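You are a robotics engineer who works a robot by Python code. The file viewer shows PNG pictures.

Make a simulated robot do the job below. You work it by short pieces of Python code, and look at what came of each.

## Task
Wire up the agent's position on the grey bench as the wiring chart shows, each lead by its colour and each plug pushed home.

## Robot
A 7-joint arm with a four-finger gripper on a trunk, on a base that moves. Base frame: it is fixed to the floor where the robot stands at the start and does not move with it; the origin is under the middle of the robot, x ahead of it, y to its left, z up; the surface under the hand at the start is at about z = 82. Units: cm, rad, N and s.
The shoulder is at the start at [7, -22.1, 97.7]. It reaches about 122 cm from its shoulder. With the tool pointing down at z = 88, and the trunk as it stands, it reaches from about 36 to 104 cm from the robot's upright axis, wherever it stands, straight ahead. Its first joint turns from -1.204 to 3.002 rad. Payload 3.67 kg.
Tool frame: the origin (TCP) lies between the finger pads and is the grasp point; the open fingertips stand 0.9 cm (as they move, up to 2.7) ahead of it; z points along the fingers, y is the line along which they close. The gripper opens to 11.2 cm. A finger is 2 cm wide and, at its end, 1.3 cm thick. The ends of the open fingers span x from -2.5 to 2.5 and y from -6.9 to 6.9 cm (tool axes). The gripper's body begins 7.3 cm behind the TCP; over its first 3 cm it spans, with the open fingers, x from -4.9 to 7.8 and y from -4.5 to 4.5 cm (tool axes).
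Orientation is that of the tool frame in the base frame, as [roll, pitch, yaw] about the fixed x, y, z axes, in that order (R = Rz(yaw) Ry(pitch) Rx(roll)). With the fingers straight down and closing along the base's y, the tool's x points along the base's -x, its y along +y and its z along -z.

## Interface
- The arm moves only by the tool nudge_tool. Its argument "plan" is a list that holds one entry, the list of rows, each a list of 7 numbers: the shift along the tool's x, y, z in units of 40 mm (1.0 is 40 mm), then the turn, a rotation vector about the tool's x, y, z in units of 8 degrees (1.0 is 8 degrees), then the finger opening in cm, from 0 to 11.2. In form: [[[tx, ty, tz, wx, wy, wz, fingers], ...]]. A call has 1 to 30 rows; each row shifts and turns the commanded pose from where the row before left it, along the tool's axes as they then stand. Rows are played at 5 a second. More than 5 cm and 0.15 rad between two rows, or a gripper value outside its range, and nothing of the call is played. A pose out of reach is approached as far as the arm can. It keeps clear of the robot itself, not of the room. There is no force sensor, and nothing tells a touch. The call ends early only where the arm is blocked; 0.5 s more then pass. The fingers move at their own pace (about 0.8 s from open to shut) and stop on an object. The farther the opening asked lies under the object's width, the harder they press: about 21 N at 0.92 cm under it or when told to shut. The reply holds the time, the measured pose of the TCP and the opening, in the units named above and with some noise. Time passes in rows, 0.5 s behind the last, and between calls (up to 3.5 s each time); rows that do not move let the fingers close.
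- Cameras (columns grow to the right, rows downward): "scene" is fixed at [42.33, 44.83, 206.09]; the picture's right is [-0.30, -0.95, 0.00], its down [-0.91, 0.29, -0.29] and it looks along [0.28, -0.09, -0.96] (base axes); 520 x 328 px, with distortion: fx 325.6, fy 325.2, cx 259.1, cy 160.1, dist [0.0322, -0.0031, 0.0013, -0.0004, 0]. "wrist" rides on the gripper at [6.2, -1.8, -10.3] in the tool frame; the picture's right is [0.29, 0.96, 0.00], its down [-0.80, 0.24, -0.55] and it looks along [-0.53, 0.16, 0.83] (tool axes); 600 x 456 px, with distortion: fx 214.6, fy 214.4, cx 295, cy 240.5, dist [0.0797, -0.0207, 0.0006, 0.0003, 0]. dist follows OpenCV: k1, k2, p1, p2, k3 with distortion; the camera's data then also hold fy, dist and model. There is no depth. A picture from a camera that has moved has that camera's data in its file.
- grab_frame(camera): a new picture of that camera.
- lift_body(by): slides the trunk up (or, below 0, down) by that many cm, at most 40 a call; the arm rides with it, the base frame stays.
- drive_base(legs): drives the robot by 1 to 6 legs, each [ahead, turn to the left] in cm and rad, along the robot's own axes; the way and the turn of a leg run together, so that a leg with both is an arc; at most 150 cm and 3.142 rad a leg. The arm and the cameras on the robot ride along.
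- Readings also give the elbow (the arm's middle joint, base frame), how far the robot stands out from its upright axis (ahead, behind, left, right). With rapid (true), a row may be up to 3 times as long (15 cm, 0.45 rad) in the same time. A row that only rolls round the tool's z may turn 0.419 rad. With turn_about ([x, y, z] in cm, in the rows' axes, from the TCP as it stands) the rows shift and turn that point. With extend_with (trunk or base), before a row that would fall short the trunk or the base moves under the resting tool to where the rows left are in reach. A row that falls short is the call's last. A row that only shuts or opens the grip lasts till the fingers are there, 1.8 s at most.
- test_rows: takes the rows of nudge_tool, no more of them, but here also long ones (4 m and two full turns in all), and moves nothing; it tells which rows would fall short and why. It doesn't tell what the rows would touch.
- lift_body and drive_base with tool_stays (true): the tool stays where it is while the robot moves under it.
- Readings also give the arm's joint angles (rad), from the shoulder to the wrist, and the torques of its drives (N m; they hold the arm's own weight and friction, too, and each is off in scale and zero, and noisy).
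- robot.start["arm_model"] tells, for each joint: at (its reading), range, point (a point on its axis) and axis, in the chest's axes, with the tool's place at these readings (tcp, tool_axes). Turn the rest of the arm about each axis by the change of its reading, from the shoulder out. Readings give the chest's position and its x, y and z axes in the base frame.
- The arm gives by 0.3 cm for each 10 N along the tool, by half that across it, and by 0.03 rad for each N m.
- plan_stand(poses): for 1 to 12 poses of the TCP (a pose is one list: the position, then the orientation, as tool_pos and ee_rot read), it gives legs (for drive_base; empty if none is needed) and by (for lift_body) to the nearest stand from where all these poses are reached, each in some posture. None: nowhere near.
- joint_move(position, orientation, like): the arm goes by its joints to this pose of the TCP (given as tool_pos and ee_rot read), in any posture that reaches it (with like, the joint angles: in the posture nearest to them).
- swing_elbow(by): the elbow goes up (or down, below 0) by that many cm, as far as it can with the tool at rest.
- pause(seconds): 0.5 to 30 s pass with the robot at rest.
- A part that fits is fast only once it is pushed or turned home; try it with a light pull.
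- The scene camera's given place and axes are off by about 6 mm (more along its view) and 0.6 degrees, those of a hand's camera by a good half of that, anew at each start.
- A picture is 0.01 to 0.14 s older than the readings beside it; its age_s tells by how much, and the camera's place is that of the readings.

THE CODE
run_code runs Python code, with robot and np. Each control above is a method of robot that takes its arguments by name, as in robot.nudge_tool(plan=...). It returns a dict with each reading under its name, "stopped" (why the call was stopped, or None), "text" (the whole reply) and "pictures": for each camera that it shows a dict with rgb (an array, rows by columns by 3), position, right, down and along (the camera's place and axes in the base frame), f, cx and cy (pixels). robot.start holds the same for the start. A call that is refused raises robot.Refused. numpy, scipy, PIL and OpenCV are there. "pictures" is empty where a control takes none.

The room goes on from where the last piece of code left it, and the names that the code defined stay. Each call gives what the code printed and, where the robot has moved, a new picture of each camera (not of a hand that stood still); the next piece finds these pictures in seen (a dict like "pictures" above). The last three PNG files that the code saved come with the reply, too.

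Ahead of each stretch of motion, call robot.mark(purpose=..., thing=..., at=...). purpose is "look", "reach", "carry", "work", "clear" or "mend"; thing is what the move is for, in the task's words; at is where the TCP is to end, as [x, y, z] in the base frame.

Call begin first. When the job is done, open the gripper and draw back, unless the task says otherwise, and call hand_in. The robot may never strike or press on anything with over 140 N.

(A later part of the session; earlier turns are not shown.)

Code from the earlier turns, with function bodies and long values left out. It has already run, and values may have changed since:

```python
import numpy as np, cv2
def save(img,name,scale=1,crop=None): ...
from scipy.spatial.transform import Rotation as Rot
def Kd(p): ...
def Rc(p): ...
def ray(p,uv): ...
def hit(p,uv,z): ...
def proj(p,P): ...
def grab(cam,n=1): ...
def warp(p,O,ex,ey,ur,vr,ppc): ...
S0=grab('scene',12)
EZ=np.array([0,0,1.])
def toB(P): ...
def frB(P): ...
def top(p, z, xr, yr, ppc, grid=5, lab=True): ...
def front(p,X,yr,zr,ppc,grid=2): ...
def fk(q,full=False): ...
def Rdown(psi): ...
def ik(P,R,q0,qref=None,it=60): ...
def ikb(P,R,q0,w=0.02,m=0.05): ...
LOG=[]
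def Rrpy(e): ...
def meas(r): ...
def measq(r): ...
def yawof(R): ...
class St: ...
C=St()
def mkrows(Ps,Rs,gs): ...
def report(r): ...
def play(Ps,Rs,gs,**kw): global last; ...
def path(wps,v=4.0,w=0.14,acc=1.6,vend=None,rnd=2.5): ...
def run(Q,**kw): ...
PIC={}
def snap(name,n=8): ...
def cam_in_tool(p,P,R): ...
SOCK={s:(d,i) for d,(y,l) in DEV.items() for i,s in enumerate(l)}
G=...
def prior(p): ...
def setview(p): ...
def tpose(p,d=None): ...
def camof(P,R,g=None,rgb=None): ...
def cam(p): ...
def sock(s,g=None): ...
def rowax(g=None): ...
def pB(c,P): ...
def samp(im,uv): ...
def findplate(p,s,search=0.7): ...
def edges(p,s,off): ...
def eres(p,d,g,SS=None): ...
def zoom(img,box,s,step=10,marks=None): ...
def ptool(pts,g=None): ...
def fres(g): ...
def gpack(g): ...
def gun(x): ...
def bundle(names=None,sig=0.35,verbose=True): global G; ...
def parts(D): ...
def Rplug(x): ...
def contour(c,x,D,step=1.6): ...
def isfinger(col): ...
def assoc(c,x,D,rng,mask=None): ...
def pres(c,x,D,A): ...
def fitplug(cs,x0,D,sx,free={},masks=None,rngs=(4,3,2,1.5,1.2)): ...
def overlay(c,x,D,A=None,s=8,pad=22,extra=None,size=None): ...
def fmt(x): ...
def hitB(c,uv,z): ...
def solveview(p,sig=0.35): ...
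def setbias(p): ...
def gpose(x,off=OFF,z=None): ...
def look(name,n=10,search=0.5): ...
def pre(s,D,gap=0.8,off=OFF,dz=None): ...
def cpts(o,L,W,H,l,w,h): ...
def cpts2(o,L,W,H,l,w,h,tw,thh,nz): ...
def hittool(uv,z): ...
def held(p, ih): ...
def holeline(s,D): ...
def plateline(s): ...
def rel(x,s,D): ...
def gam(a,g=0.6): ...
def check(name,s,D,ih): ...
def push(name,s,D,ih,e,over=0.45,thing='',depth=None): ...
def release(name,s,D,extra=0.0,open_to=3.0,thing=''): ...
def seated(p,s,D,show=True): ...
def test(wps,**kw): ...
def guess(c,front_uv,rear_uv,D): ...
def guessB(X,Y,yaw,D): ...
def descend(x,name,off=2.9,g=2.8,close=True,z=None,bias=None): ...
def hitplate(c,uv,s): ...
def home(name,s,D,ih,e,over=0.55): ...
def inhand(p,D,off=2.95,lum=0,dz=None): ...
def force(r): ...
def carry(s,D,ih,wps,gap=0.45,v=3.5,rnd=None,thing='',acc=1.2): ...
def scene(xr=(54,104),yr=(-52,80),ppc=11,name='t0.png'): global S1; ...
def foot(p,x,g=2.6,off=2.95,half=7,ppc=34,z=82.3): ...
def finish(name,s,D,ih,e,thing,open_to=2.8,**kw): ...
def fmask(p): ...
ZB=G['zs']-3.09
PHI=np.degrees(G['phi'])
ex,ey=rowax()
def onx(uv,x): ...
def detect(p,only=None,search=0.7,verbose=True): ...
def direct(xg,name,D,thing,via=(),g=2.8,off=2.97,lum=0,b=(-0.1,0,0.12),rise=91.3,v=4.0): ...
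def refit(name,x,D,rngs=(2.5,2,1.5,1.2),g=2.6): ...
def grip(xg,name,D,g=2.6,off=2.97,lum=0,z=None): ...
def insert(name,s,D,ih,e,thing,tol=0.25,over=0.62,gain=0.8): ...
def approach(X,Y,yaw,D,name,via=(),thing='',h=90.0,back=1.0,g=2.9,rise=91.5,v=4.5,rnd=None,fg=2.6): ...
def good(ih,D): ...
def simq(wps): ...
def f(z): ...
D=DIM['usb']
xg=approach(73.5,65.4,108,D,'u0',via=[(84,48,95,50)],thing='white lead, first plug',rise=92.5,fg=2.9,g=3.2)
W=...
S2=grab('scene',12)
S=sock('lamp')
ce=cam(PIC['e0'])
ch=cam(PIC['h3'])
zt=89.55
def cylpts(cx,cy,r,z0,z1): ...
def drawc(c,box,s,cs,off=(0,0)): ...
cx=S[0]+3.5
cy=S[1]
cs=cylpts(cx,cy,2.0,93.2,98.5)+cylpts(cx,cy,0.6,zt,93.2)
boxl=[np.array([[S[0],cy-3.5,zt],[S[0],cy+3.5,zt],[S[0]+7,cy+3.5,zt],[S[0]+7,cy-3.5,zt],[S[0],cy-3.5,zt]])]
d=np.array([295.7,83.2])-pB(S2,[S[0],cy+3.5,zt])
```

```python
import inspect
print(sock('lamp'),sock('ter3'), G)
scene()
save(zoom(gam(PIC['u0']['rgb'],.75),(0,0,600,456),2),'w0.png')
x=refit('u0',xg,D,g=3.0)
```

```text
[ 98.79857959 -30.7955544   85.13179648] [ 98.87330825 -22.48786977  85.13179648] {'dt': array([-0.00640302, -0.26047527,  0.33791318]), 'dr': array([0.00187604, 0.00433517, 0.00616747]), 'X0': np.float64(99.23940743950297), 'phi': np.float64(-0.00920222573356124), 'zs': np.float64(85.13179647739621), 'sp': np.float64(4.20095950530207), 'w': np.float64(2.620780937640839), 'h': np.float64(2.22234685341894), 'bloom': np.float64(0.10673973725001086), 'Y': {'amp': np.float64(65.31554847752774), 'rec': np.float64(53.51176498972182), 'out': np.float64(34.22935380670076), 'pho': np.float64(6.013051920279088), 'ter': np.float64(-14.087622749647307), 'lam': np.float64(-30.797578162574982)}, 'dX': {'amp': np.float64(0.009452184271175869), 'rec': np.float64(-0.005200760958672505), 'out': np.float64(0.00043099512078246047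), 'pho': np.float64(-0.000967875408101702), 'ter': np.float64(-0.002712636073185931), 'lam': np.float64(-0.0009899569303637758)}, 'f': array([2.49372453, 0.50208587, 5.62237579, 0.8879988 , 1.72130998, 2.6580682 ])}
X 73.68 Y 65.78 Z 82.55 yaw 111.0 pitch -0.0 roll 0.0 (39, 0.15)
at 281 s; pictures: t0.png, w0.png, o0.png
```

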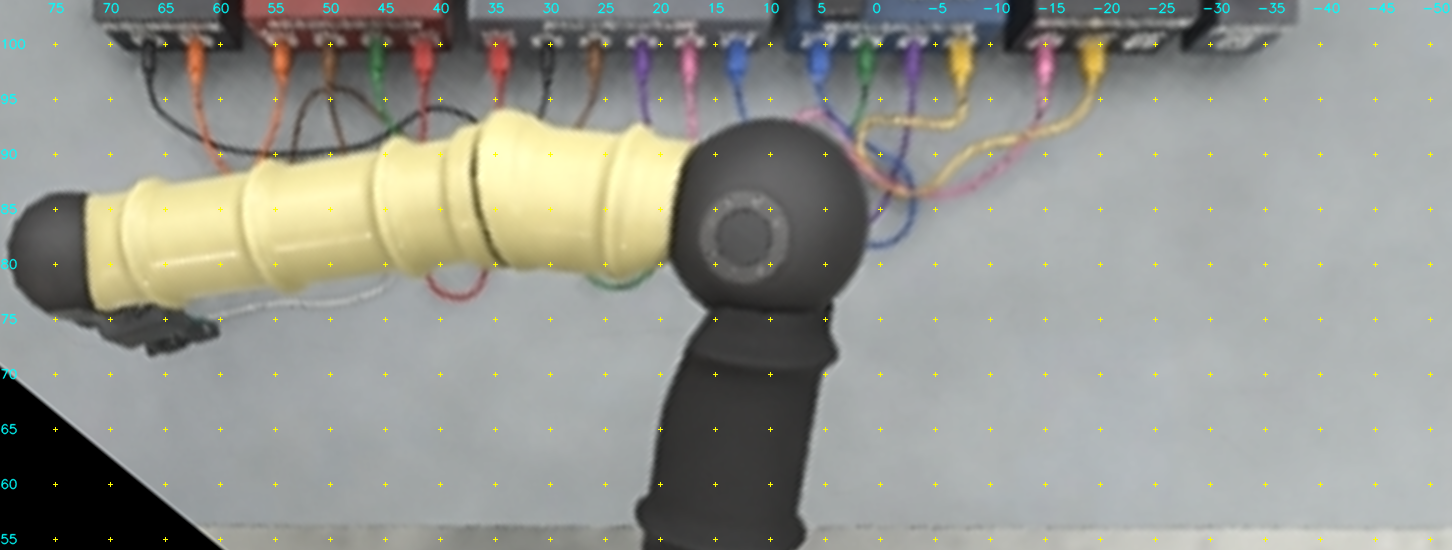

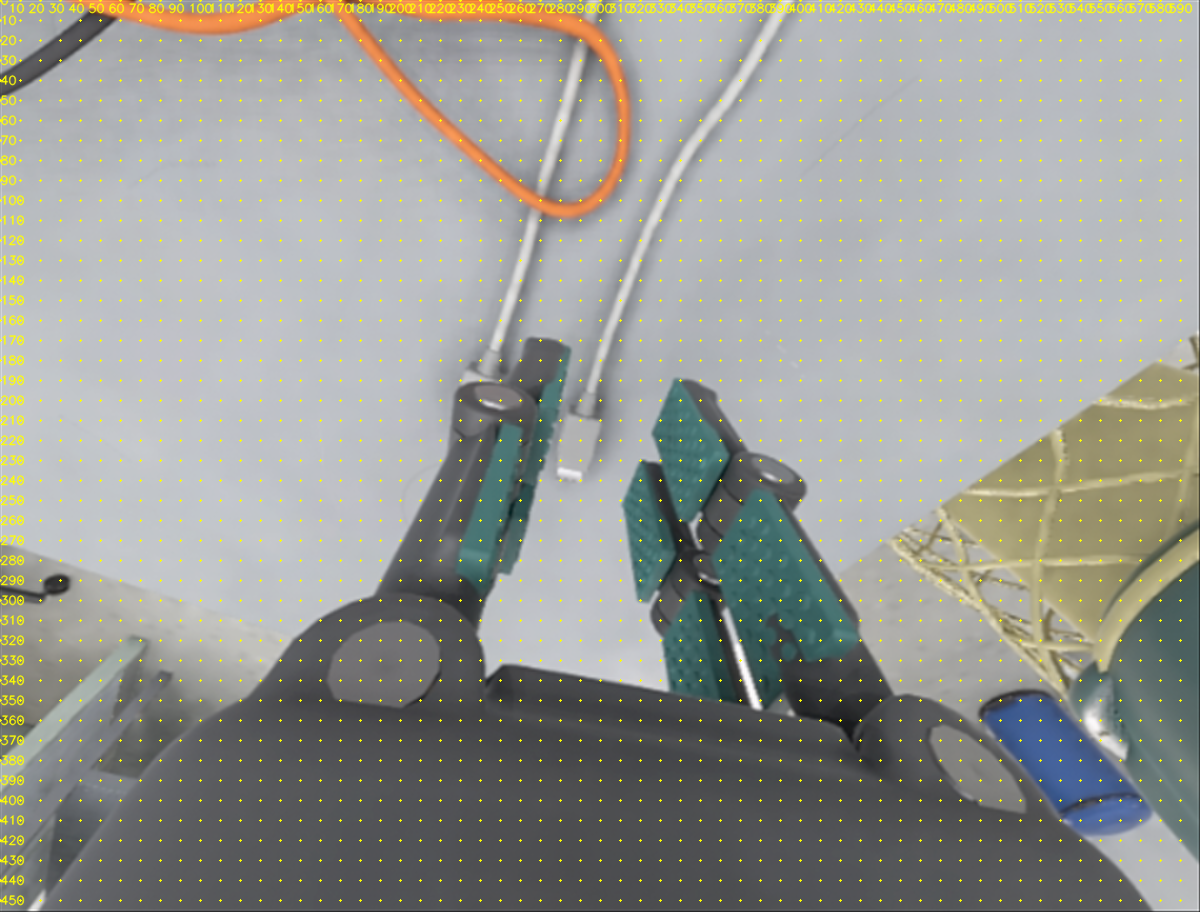

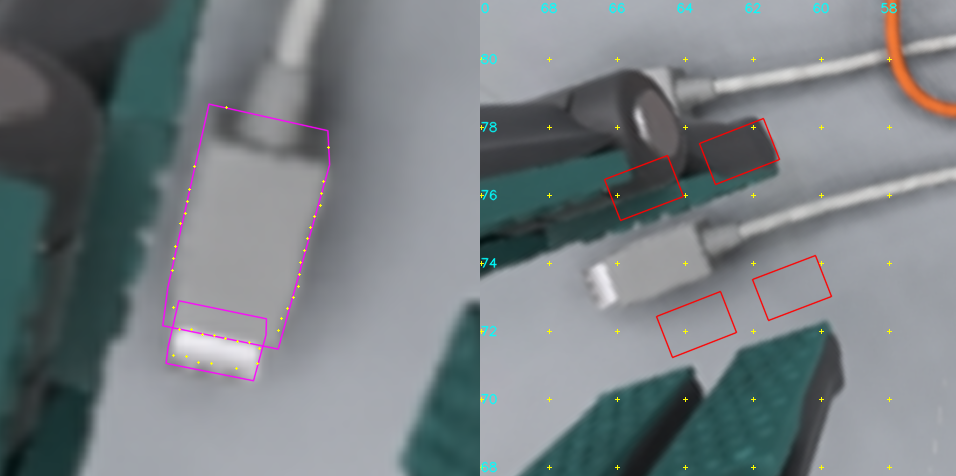

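```python
c=cam(PIC['u0']); c['rgb']=gam(c['rgb'],.8)
save(top(c,82.3,(66,94),(44,74),30,grid=2),'t1.png')
print(list(PIC)[-12:])
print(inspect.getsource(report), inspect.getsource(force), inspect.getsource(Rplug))
```

```text
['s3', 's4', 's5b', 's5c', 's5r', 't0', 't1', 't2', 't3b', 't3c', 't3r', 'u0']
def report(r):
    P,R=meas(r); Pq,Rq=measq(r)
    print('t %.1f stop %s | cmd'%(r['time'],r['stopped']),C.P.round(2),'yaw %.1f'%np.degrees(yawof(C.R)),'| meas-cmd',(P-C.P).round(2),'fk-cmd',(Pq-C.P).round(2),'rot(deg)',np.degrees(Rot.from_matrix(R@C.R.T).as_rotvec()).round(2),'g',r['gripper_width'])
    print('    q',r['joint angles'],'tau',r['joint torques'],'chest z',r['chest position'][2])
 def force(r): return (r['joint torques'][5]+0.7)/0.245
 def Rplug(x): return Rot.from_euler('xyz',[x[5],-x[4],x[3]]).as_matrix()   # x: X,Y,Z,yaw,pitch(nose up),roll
at 281 s; pictures: t1.png
```

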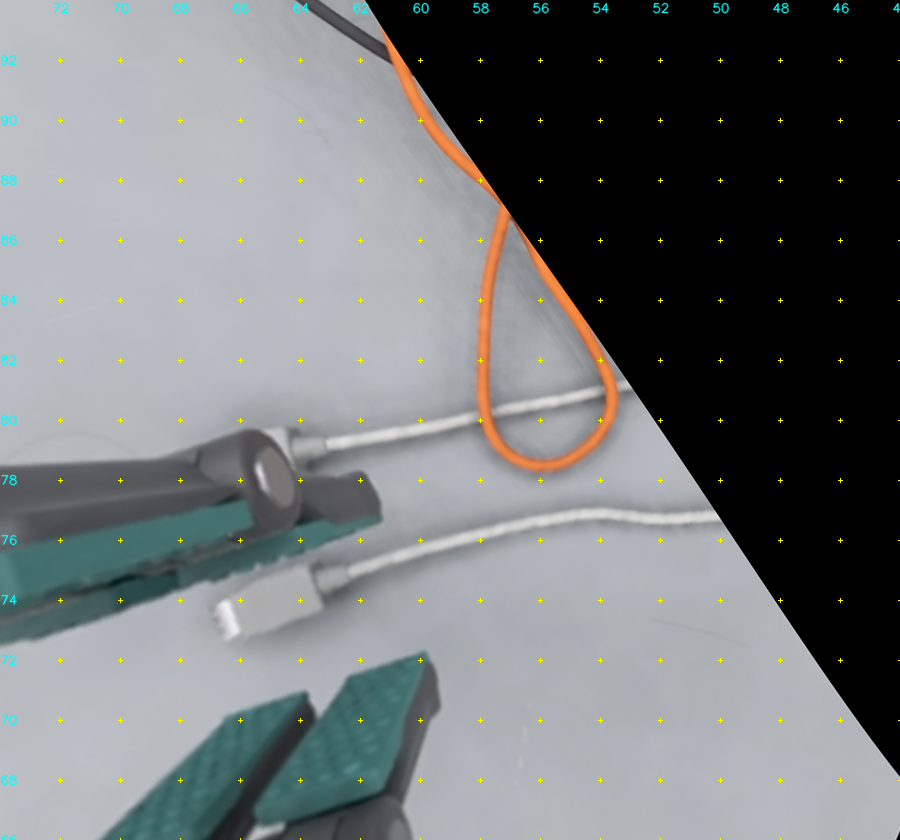

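```python
C.lean=0.0
def Rl(a,l): return Rdown(np.radians(a))@Rot.from_rotvec([0,-np.radians(l),0]).as_matrix()
def run(Q,lean=None,nl=None,**kw):
    Q=np.array(Q,float); l1=C.lean if lean is None else lean; nl=nl or len(Q)
    Ls=C.lean+(l1-C.lean)*np.minimum(1,(np.arange(len(Q))+1)/nl)
    for i in range(0,len(Q),30):
        q=Q[i:i+30]; l=Ls[i:i+30]
        r=play(q[:,:3],[Rl(a,b) for a,b in zip(q[:,3],l)],list(q[:,4]),**kw); C.yaw=q[-1,3]; C.lean=l[-1]
        if r['stopped']: break
    return r
LE=3.5
print(Rl(0,LE).round(3))
xw=xg.copy(); xw[3]=np.radians(110.3)
b=np.r_[C.b[:2]*0.7,0.14]; t=gpose(xw,3.85,ZB+3.0)-b; a=110.3
Q=path([(t[0],t[1],t[2]+2.5,a,2.8),(*t,a,2.8)],v=2.2,acc=1.0,vend=0.45,rnd=1.5); n0=len(Q)
Q=np.vstack([Q,Q[-1],np.r_[Q[-1,:4],0.2]]); print(Q.round(2))
# check the rest of the way for reach with the lean
tl=pre('lamp',D,gap=-D['l']-0.5,off=3.85,dz=2.5)
W=[(*t,a),(t[0],t[1],88,a),(65,47,88.5,100),(65.5,20,88.5,95),(65,-15,88.5,85),(72,-31,90,45),(85,-31,90,0),(*tl,PHI)]
W=np.array(W); print(robot.test_rows(plan=[mkrows(W[:,:3],[Rl(w,LE) for w in W[:,3]],[3]*len(W))])['text'])
robot.mark(purpose='reach',thing='white lead, plug for the busy lamp USB',at=[float(v) for v in frB(t)])
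run(Q,lean=LE,nl=max(2,n0-2)); p=look('u1')
save(zoom(gam(p['rgb'],.75),(260,190,335,285),7),'z0.png')
```

```text
[[-0.998  0.     0.061]
 [ 0.     1.     0.   ]
 [-0.061  0.    -0.998]]
[[ 74.97  61.84  89.29 108.63   3.09]
 [ 74.98  62.05  87.86 109.78   2.89]
 [ 74.99  62.15  86.27 110.29   2.8 ]
 [ 74.99  62.15  85.23 110.3    2.8 ]
 [ 74.99  62.15  84.9  110.3    2.8 ]
 [ 74.99  62.15  84.9  110.3    2.8 ]
 [ 74.99  62.15  84.9  110.3    0.2 ]]
every row is in reach
t 283.1 stop None | cmd [74.99 62.15 84.9 ] yaw 110.3 | meas-cmd [ 0.15 -0.05  0.09] fk-cmd [ 0.08 -0.1   0.1 ] rot(deg) [0.14 0.27 0.02] g 1.67
    q [1.925, 0.206, 1.199, 1.955, -1.314, -1.119, -0.307] tau [40.27, 4.2, 13.29, -6.11, 0.09, -0.36, 0.17] chest z 108.01

actual [75.12 62.11 85.03] bias [ 0.13 -0.04  0.12] rot [0.09 0.28 0.01]
at 283 s; pictures: scene, wrist, z0.png
```

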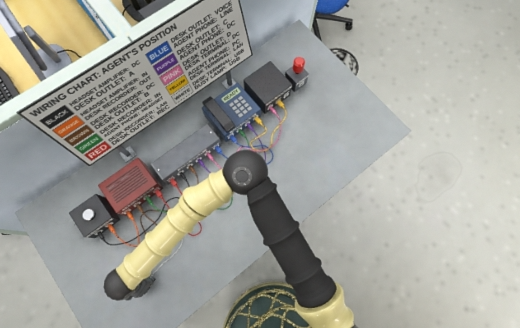

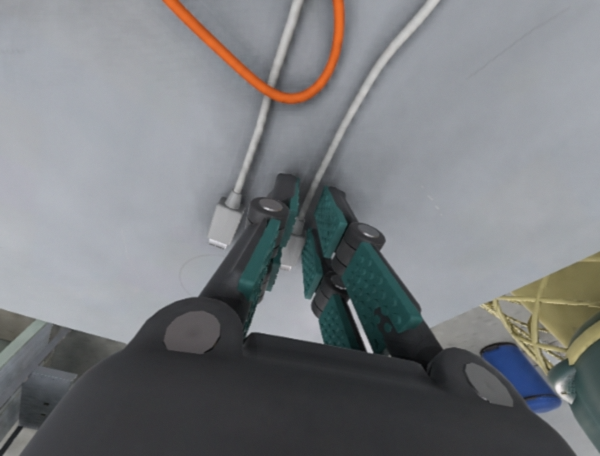

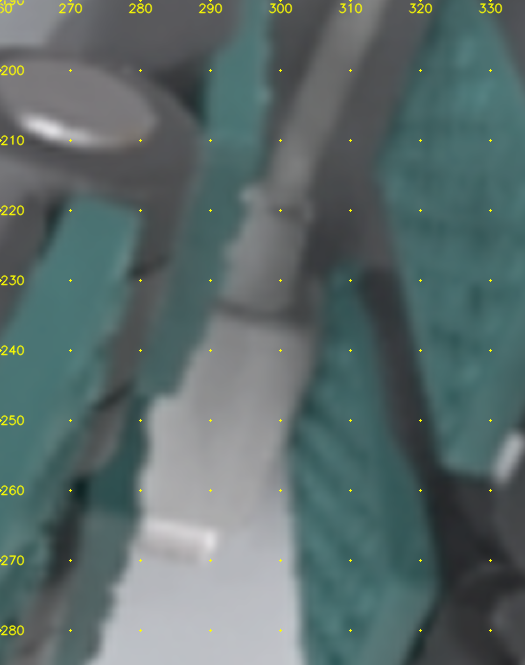

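```python
def inhand_w(p,D,off):
    P,R=tpose(p); c=cam(p); g=p['rgb'].astype(np.float32); a=np.arctan2(-R[1,0],-R[0,0]); d=np.array([np.cos(a),np.sin(a),0]); n=np.array([-d[1],d[0],0])
    xs=np.arange(off-0.6,off+0.6,0.02); est=[]
    for y in (-0.4,-0.25,-0.1,0.1,0.25):
        pts=P+xs[:,None]*d+y*n; pts[:,2]=ZB+D['H']
        uv=proj(c,frB(pts)).astype(np.float32); f=cv2.remap(g,uv[None,:,0],uv[None,:,1],cv2.INTER_CUBIC)[0].mean(1)
        gr=f[12:]-f[:-12]; est.append(xs[6:-6][gr.argmax()])
    o=float(np.median(est)); S=P+o*d; S[2]=ZB+D['H']/2
    ih=list(R.T@(S-P))+[0,-np.radians(C.lean)]; ih[1]=-0.01
    ihw=[-o,-0.01,P[2]-S[2],0,0]; print(np.round(est,2),'ih',np.round(ih,3),'ihw',np.round(ihw,2),fmt(held(p,ih)))
    c['rgb']=gam(c['rgb'],.7); save(overlay(c,held(p,ih),D,s=9,size=34),'z0.png'); return ih,ihw
ih,ihw=inhand_w(PIC['u1'],D,3.85)
```

```text
[4.07 4.33 3.89 3.89 3.89] ih [-3.723 -0.01   2.723  0.    -0.061] ihw [-3.89 -0.01  2.48  0.    0.  ] X 73.77 Y 65.76 Z 82.55 yaw 110.3 pitch 0.2 roll 0.2
at 283 s; pictures: z0.png
```

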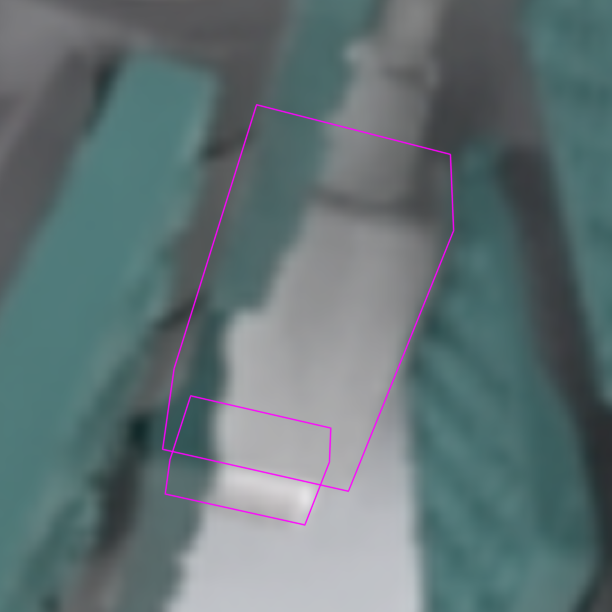

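```python
B0=np.array([0.2,0.06,0.25])
t=pre('lamp',D,gap=0.45,off=-ihw[0],dz=ihw[2])-B0
robot.mark(purpose='carry',thing='white lead, plug to the busy lamp USB',at=[float(v) for v in frB(t)])
W=[(74.5,61.6,88,110),(65,47,88.5,100),(65.3,20,88.5,95)]
run(path(W,v=3.2,acc=1.2,rnd=[2.5,6]))
scene()
```

```text
t 287.0 stop None | cmd [65.3 20.  88.5] yaw 95.0 | meas-cmd [ 0.28  0.12 -0.03] fk-cmd [ 0.4   0.03 -0.03] rot(deg) [-0.01  0.09  0.48] g 1.67
    q [2.211, 1.183, 0.927, 2.464, -1.428, -1.318, -0.487] tau [20.6, -13.03, 10.92, -4.71, 0.25, -0.67, 0.4] chest z 108.19
at 287 s; pictures: scene, wrist, t0.png
```

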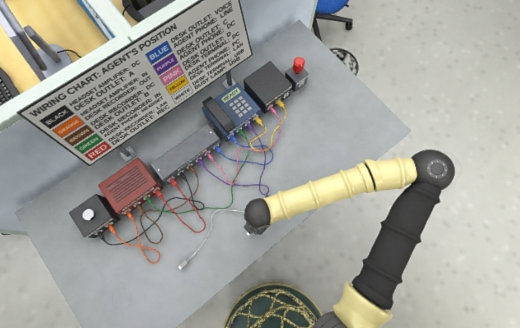

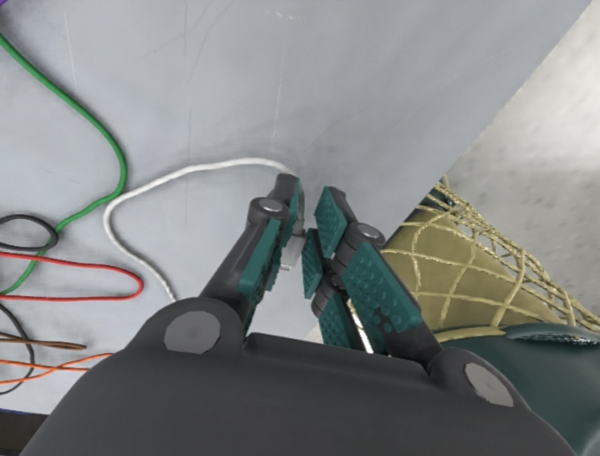

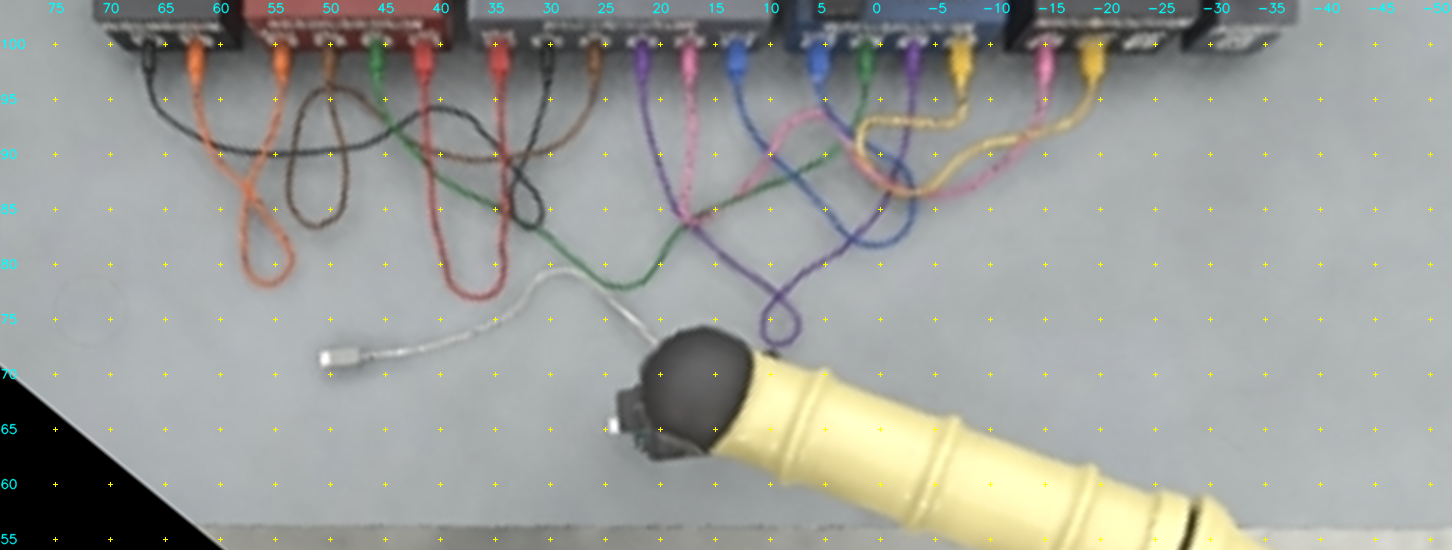

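```python
W=[(64,8,95,92),(64,-20,95,78),(73,-33,92,40),(85,-31,89,0)]
t=pre('lamp',D,gap=0.45,off=-ihw[0],dz=ihw[2])-B0
S=simq(W+[(*t,PHI)]); print(S[::2].round(2))
Q=path(W+[(*t,PHI)],v=4,rnd=[6,8,6,3]); Q=Q[np.unique(np.linspace(0,len(Q)-1,min(30,len(Q))).round().astype(int))]
print(robot.test_rows(plan=[mkrows(Q[:,:3],[Rl(a,LE) for a in Q[:,3]],Q[:,4])])['text'])
```

```text
[[ 65.15  18.61  89.25  94.65   2.24   1.19   0.92   2.48  -1.44  -1.38  -0.47  44.02 -23.77 120.03]
 [ 64.47  12.35  92.64  93.09   2.34   1.37   0.92   2.46  -1.39  -1.54  -0.6   36.49 -26.8  115.84]
 [ 64.     4.92  95.    90.46   2.42   1.55   0.95   2.4   -1.39  -1.71  -0.73  29.89 -28.28 109.98]
 [ 64.    -3.03  95.    86.49   2.44   1.69   0.97   2.31  -1.46  -1.83  -0.86  25.05 -28.32 104.51]
 [ 64.   -10.97  95.    82.51   2.45   1.78   1.01   2.19  -1.53  -1.91  -0.98  21.94 -27.79 100.89]
 [ 64.11 -18.91  94.96  78.18   2.45   1.83   1.04   2.06  -1.6   -1.96  -1.09  20.29 -27.34  99.06]
 [ 67.47 -25.02  93.84  63.34   2.44   1.78   1.     1.89  -1.64  -1.9   -0.97  21.86 -27.78 100.88]
 [ 71.25 -30.47  92.58  47.41   2.43   1.71   0.94   1.72  -1.64  -1.81  -0.8   24.44 -28.24 103.74]
 [ 75.56 -32.57  91.36  31.47   2.4    1.6    0.87   1.59  -1.59  -1.7   -0.56  27.99 -28.41 107.47]
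 [ 80.34 -31.78  90.17  15.54   2.34   1.48   0.81   1.51  -1.51  -1.59  -0.27  32.36 -27.96 111.38]
 [ 85.86 -31.01  88.84   0.55   2.25   1.35   0.78   1.4   -1.41  -1.47  -0.03  38.1  -26.55 115.04]
 [ 92.41 -30.83  87.57  -0.46   2.12   1.19   0.78   1.23  -1.29  -1.39  -0.07  45.41 -23.8  117.38]]
every row is in reach
at 287 s; pictures: scene, wrist
```

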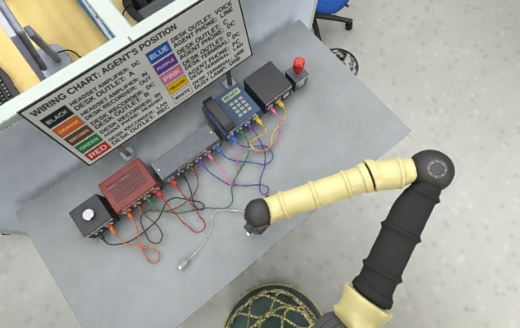

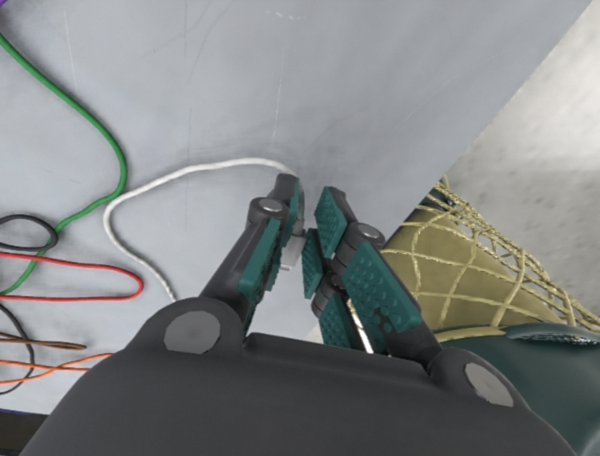

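```python
W=[(64.5,8,94,92),(64.5,-19,94,76),(73,-32.5,91.5,38),(85,-31,88.8,0)]
r=carry('lamp',D,ihw,W,rnd=[6,8,6,3],v=3.8,thing='white lead, plug to the busy lamp USB')
e=check('u2','lamp',D,ih)
scene()
```

```text
t 292.9 stop None | cmd [ 93.5  -30.8   87.36] yaw -0.5 | meas-cmd [0.23 0.08 0.22] fk-cmd [0.22 0.12 0.18] rot(deg) [-0.03 -0.05  0.31] g 1.6
    q [2.077, 1.204, 0.852, 1.23, -1.319, -1.344, -0.063] tau [29.97, -18.0, 14.95, -5.48, -0.01, -0.46, 0.2] chest z 108.45
terDC(0.20,0.15;13)
actual [ 93.77 -30.94  87.31] bias [ 0.27 -0.15 -0.05] rot [-0.04 -0.02  0.25]
tip-socket [-0.38 -0.19 -0.31] yaw -0.3
at 294 s; pictures: scene, wrist, o0.png, t0.png
```

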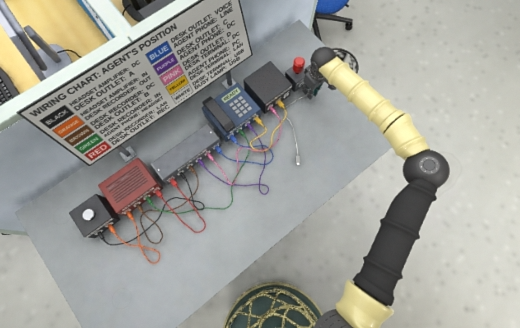

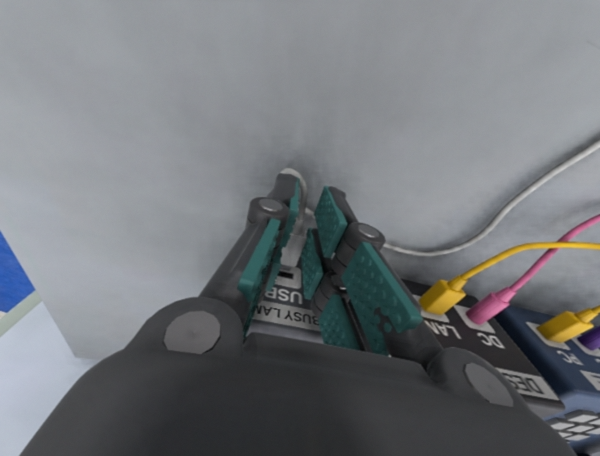

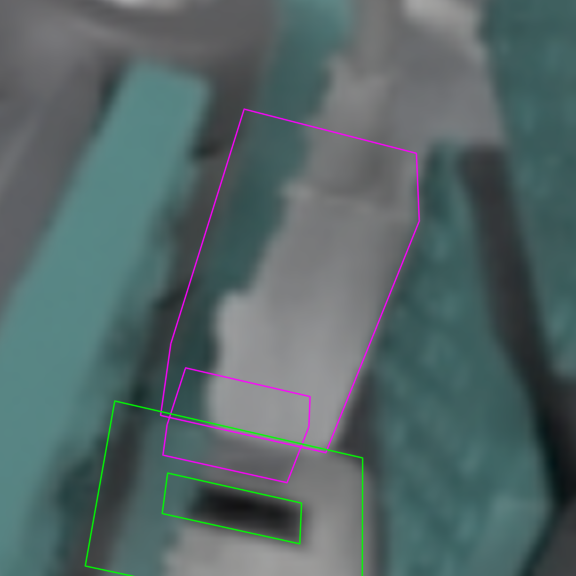

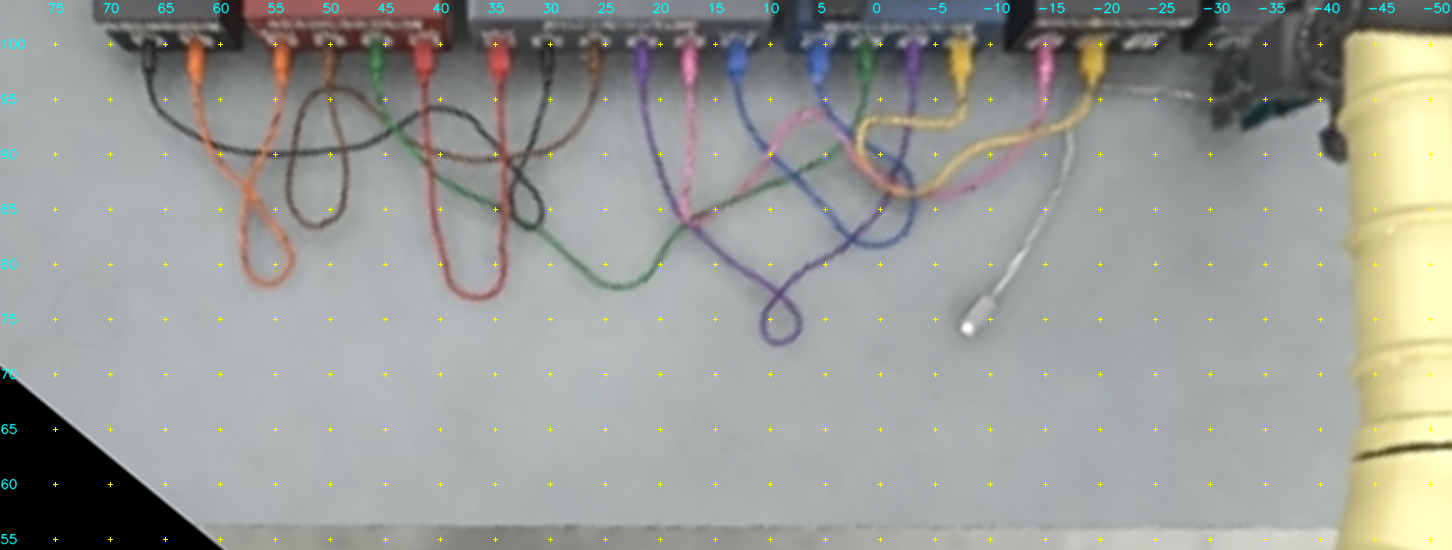

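```python
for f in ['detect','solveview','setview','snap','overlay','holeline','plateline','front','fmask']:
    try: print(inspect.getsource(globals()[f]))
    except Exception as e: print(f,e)
p=PIC['u2']; print(p.keys(), p['d'], p['P'],p['P0'])
c=cam(p); c['rgb']=gam(c['rgb'],.7)
save(zoom(c['rgb'],(230,225,350,345),7),'z0.png'); save(zoom(c['rgb'],(390,250,600,456),4),'z1.png')
for k in PIC:
    q=PIC[k]
    if 'P' in q and q['P'][1]<-8 and q['P'][0]>88: print(k,q['P'].round(2),(tpose(q)[0]-q['P']).round(2),(q['P0']-q['P']).round(2),list(q.get('obs',{}).keys()) if isinstance(q.get('obs',{}),dict) else len(q['obs']))
```

```text
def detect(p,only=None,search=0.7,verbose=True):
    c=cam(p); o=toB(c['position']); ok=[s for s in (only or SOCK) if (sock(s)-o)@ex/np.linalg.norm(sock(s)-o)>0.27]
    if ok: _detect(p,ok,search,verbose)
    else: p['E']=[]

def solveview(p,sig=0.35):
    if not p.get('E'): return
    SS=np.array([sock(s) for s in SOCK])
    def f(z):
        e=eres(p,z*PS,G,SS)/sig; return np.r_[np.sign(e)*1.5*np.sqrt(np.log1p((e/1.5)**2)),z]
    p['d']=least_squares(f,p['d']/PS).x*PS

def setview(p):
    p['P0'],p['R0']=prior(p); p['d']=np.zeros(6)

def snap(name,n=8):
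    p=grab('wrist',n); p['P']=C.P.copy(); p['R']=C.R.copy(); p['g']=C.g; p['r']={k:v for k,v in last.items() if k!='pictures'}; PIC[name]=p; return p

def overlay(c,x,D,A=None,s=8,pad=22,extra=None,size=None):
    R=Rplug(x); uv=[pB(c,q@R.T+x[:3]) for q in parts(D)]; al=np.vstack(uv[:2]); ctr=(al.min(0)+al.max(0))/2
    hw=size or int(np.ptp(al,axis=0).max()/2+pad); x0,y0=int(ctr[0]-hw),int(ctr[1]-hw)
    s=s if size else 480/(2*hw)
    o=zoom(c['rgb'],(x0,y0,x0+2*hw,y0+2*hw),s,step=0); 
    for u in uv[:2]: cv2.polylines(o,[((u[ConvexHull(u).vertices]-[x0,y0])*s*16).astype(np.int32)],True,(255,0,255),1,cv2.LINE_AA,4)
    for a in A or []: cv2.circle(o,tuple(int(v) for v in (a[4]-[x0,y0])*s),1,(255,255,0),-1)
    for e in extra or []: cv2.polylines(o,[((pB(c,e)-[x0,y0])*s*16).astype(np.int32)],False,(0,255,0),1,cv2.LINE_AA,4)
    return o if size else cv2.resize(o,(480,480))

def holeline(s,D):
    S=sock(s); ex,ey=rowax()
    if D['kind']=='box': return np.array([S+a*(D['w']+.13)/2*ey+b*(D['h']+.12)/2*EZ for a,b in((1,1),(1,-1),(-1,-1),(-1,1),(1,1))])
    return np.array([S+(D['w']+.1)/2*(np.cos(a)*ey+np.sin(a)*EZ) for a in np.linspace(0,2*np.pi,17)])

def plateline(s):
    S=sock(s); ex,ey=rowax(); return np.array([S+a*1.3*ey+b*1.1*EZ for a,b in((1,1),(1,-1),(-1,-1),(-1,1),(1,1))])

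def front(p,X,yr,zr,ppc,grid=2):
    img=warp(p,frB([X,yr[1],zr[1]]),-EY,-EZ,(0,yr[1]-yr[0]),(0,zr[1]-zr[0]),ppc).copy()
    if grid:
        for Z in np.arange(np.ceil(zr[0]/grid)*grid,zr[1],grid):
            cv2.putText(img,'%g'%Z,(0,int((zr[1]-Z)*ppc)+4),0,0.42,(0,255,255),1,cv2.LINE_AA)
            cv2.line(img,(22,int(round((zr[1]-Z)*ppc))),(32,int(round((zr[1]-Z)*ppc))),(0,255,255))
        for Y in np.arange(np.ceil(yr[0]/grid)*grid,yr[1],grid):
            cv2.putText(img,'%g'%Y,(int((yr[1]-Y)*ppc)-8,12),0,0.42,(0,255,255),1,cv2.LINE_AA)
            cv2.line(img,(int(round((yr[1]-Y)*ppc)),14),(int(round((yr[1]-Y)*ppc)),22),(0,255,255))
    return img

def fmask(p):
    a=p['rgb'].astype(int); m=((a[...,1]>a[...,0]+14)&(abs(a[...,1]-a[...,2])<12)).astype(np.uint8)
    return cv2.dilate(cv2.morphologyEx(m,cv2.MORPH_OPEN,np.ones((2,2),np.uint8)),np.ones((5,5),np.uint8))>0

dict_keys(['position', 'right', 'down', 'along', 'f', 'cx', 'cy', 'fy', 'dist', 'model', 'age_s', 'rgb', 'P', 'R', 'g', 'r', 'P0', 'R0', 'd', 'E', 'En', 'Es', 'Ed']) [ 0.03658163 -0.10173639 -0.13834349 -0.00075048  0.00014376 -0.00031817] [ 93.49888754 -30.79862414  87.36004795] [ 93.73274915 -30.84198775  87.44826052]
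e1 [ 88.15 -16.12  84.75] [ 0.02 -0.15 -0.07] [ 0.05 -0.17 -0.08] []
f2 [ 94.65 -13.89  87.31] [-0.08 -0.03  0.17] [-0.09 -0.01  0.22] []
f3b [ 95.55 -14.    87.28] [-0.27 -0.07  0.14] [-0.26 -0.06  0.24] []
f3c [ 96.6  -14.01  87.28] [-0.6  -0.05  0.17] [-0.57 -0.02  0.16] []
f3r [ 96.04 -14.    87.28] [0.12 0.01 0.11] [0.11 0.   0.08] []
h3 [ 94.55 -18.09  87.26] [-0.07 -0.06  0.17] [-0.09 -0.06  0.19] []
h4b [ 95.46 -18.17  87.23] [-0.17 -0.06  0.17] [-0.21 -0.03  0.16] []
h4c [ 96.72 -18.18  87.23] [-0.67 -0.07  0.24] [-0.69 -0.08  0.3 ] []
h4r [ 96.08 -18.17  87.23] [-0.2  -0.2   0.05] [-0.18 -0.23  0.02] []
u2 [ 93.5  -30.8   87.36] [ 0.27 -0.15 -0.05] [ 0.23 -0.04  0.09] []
at 294 s; pictures: z0.png, z1.png
```

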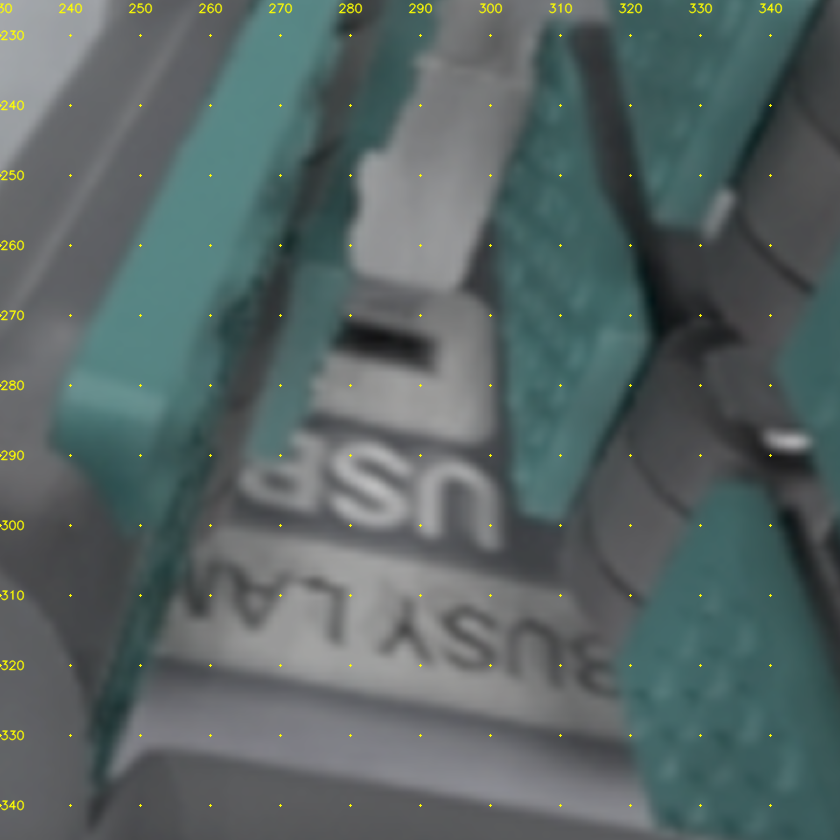

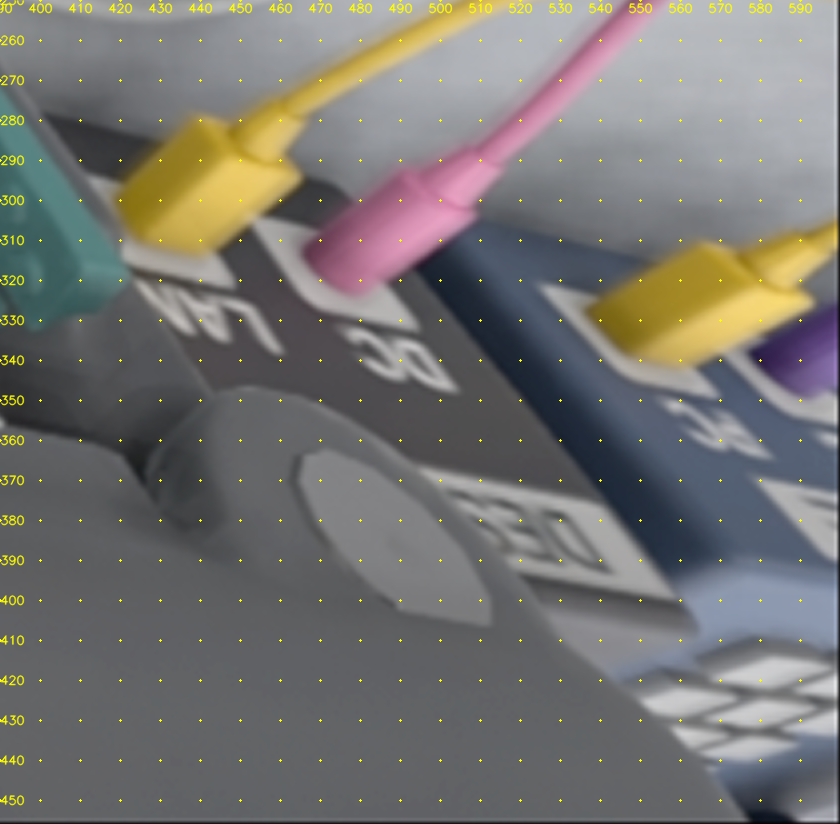

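```python
robot.mark(purpose='work',thing='white lead, push plug home in the busy lamp USB',at=[float(v) for v in frB(C.P+ex*(D['l']-e[0]))])
P0=C.P-0.9*(e[1]*ey+e[2]*EZ); T=-e[0]-0.17
run([(*(P0+ex*T*0.5),C.yaw,C.g),(*(P0+ex*T),C.yaw,C.g)]); e=check('u3','lamp',D,ih)
p=PIC['u3']; print(p['P0'].round(2),p['d'].round(3))
c=cam(p); c['rgb']=gam(c['rgb'],.7)
save(zoom(c['rgb'],(262,245,312,295),14,step=5),'z0.png')
```

```text
t 295.0 stop None | cmd [ 93.71 -30.63  87.64] yaw -0.5 | meas-cmd [ 0.3   0.03 -0.03] fk-cmd [0.33 0.02 0.13] rot(deg) [-0.09  0.01  0.14] g 1.6
    q [2.086, 1.196, 0.85, 1.237, -1.323, -1.349, -0.047] tau [30.99, -22.0, 13.97, -6.74, 0.48, 0.04, 0.3] chest z 108.42
terDC(0.05,-0.00;14)
actual [ 94.08 -30.61  87.72] bias [0.37 0.02 0.09] rot [-0.08 -0.01  0.13]
tip-socket [-0.08  0.14  0.1 ] yaw -0.4
[ 94.06 -30.62  87.71] [ 0.017  0.006  0.01   0.    -0.    -0.   ]
at 295 s; pictures: scene, wrist, o0.png, z0.png
```

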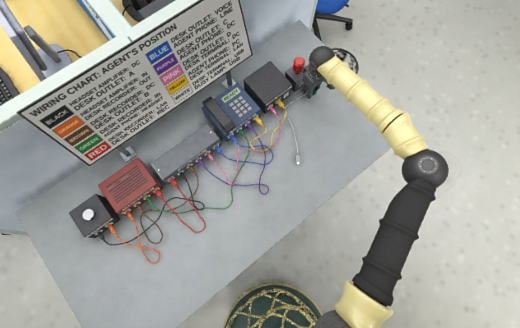

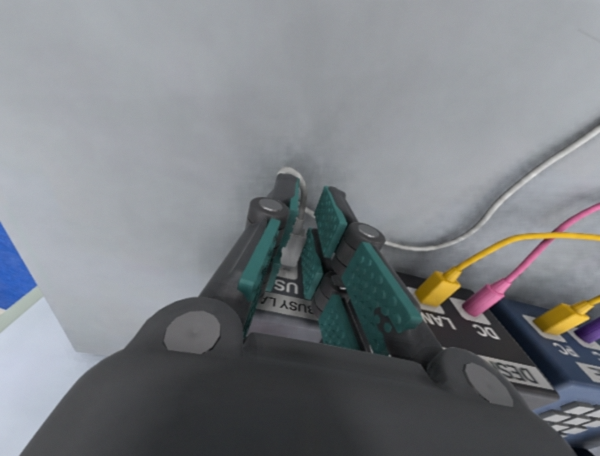

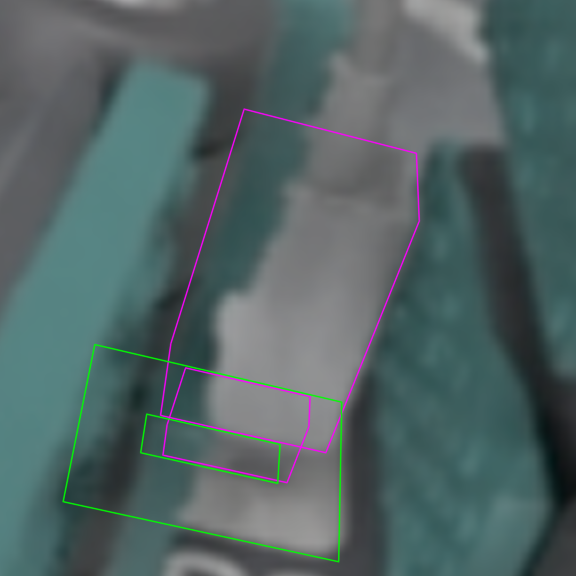

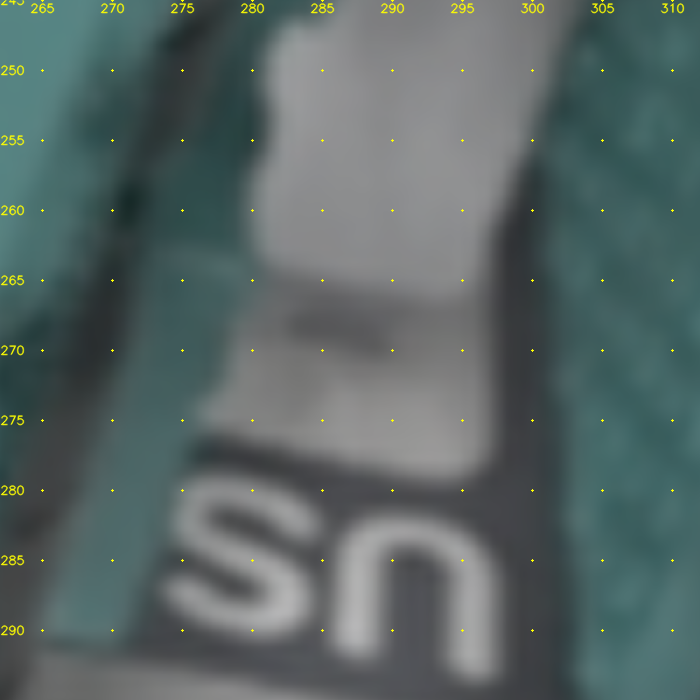

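```python
def plate_edges(name,s,ys=(0.0,0.3,0.6,0.85),zs=(0.3,0.5,0.7),side=1):
    p=PIC[name]; c=cam(p); g=p['rgb'].astype(np.float32).mean(2); S=sock(s); u=np.arange(-0.7,0.7,0.01); o=[]
    def edge(pts):
        uv=pB(c,pts).astype(np.float32); f=cv2.remap(g,uv[None,:,0],uv[None,:,1],cv2.INTER_CUBIC)[0]; gr=f[:-16]-f[16:]; return u[8:-8][gr.argmax()]
    zt=[edge(S+y*ey+(G['h']/2+u)[:,None]*EZ) for y in ys]; yr=[edge(S+z*EZ+side*(G['w']/2+u)[:,None]*ey) for z in zs]
    print(name,s,'top edge dz',np.round(zt,2),'side dy',np.round(yr,2))
for n in ('u2','u3'): plate_edges(n,'lamp')
for n in ('h3','f2','t2','s4'):
    try:
        p=PIC[n]; s=min(SOCK,key=lambda s:abs(sock(s)[1]-p['P'][1])); plate_edges(n,s)
    except Exception as ex_: print(ex_)
c=cam(PIC['u2']); c['rgb']=gam(c['rgb'],.7); S=sock('lamp')
a=front(c,S[0],(S[1]-2,S[1]+2),(S[2]-2,S[2]+2.5),110,grid=0)
c=cam(PIC['u3']); c['rgb']=gam(c['rgb'],.7); b_=front(c,S[0],(S[1]-2,S[1]+2),(S[2]-2,S[2]+2.5),110,grid=0)
for im in (a,b_):
    for w,h in ((1.31,1.11),(0.675,0.28)): cv2.rectangle(im,(int((2-w)*110),int((2.5-h)*110)),(int((2+w)*110),int((2.5+h)*110)),(0,255,0),1)
save(np.hstack([a,b_]),'z0.png')
```

```text
u2 lamp top edge dz [0.53 0.6  0.05 0.05] side dy [0.07 0.05 0.09]
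u3 lamp top edge dz [0.45 0.54 0.   0.5 ] side dy [0.04 0.04 0.04]
h3 ter2 top edge dz [0.   0.02 0.03 0.5 ] side dy [0.02 0.02 0.02]
f2 terDC top edge dz [0.01 0.02 0.51 0.  ] side dy [0.01 0.02 0.  ]
t2 REC top edge dz [ 0.48 -0.01  0.01  0.01] side dy [-0.02 -0.02 -0.01]
s4 rec4 top edge dz [0.02 0.03 0.03 0.51] side dy [0.03 0.02 0.02]
at 295 s; pictures: z0.png
```

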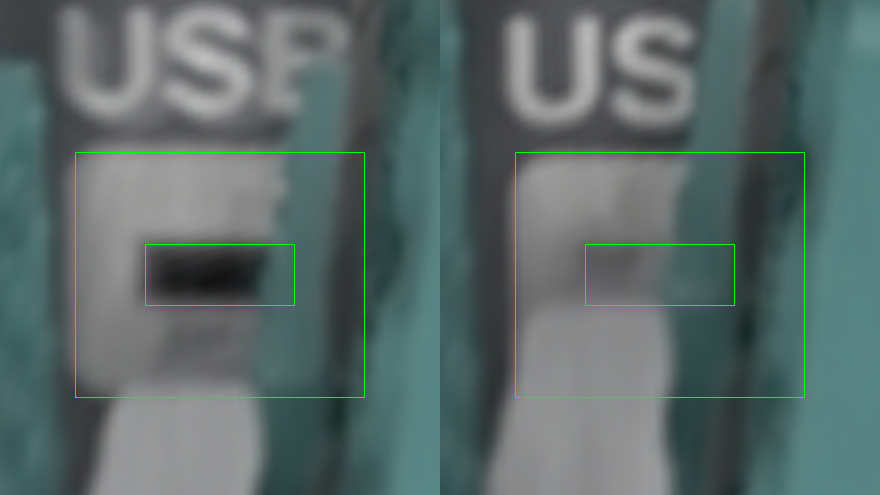

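```python
P0=C.P-0.7*((e[1]-0.02)*ey+(e[2]+0.02)*EZ)
r=run([(*(P0+ex*q),C.yaw,C.g) for q in (0.0,0.3,0.6)]); e=check('u4b','lamp',D,ih); print('force %.1f'%force(r)); plate_edges('u4b','lamp',ys=(0.6,0.75,0.85),zs=(0.6,0.8))
```

```text
t 296.1 stop None | cmd [ 94.31 -30.72  87.55] yaw -0.5 | meas-cmd [0.23 0.03 0.15] fk-cmd [0.17 0.01 0.29] rot(deg) [-0.15  0.24  0.02] g 1.6
    q [2.07, 1.18, 0.848, 1.208, -1.306, -1.346, -0.063] tau [31.49, -23.44, 15.62, -6.17, 0.57, 1.59, 0.19] chest z 108.57
terDC(-0.05,0.05;14) ter2(-0.05,0.05;12)
actual [ 94.5  -30.72  87.72] bias [0.18 0.01 0.16] rot [-0.11  0.23  0.11]
tip-socket [0.33 0.03 0.08] yaw -0.4
force 9.3
u4b lamp top edge dz [0.   0.   0.53] side dy [0.02 0.01]
at 296 s; pictures: scene, wrist, o0.png
```

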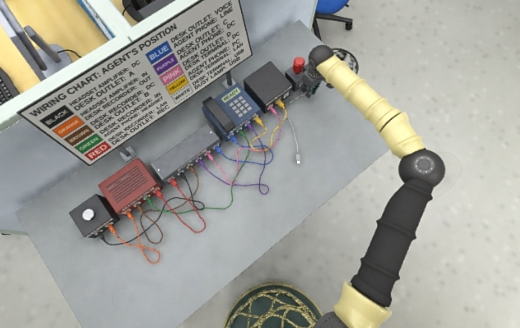

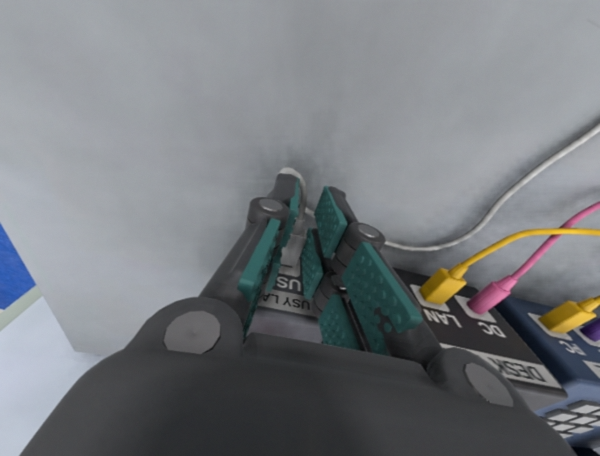

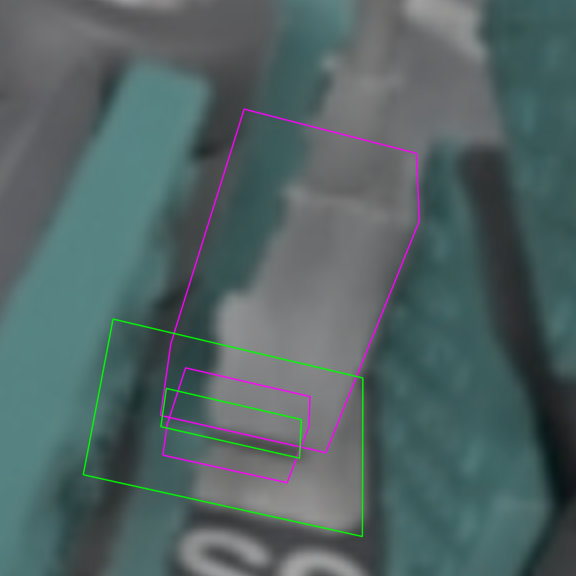

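```python
S2=grab('scene',12)
a=zoom(gam(S2['rgb'],.7),(275,40,345,110),10,step=0)
P,R=tpose(PIC['u4b'])
th=np.linspace(0,2*np.pi,40)
def drw(pts,col):
    uv=proj(S2,frB(pts)); cv2.polylines(a,[((uv-[275,40])*10).astype(np.int32)],False,col,1,cv2.LINE_AA)
for z in (-7.3,-10.3): drw(P+np.c_[4.9*np.cos(th),4.5*np.sin(th),np.full(40,z)]@R.T,(0,255,0))
save(a,'z0.png')
for l in LOG[-4:]: print(l['P'].round(2),l['r']['joint torques'])
print([ (k,round(force(PIC[k]['r']),1)) for k in PIC if k.endswith('b') and 'r' in PIC[k]])
```

```text
[65.3 20.  88.5] [20.6, -13.03, 10.92, -4.71, 0.25, -0.67, 0.4]
[ 93.5  -30.8   87.36] [29.97, -18.0, 14.95, -5.48, -0.01, -0.46, 0.2]
[ 93.71 -30.63  87.64] [30.99, -22.0, 13.97, -6.74, 0.48, 0.04, 0.3]
[ 94.31 -30.72  87.55] [31.49, -23.44, 15.62, -6.17, 0.57, 1.59, 0.19]
[('e3b', 4.2), ('f3b', 3.9), ('g3b', 3.6), ('h4b', 2.2), ('i4b', 3.8), ('j3b', 3.3), ('k3b', 2.4), ('l3b', 4.4), ('m3b', 0.9), ('n3b', 4.4), ('p5b', 3.8), ('q3b', 7.1), ('r3b', 4.9), ('s5b', 0.4), ('t3b', 0.5), ('u4b', 9.3)]
at 296 s; pictures: z0.png
```

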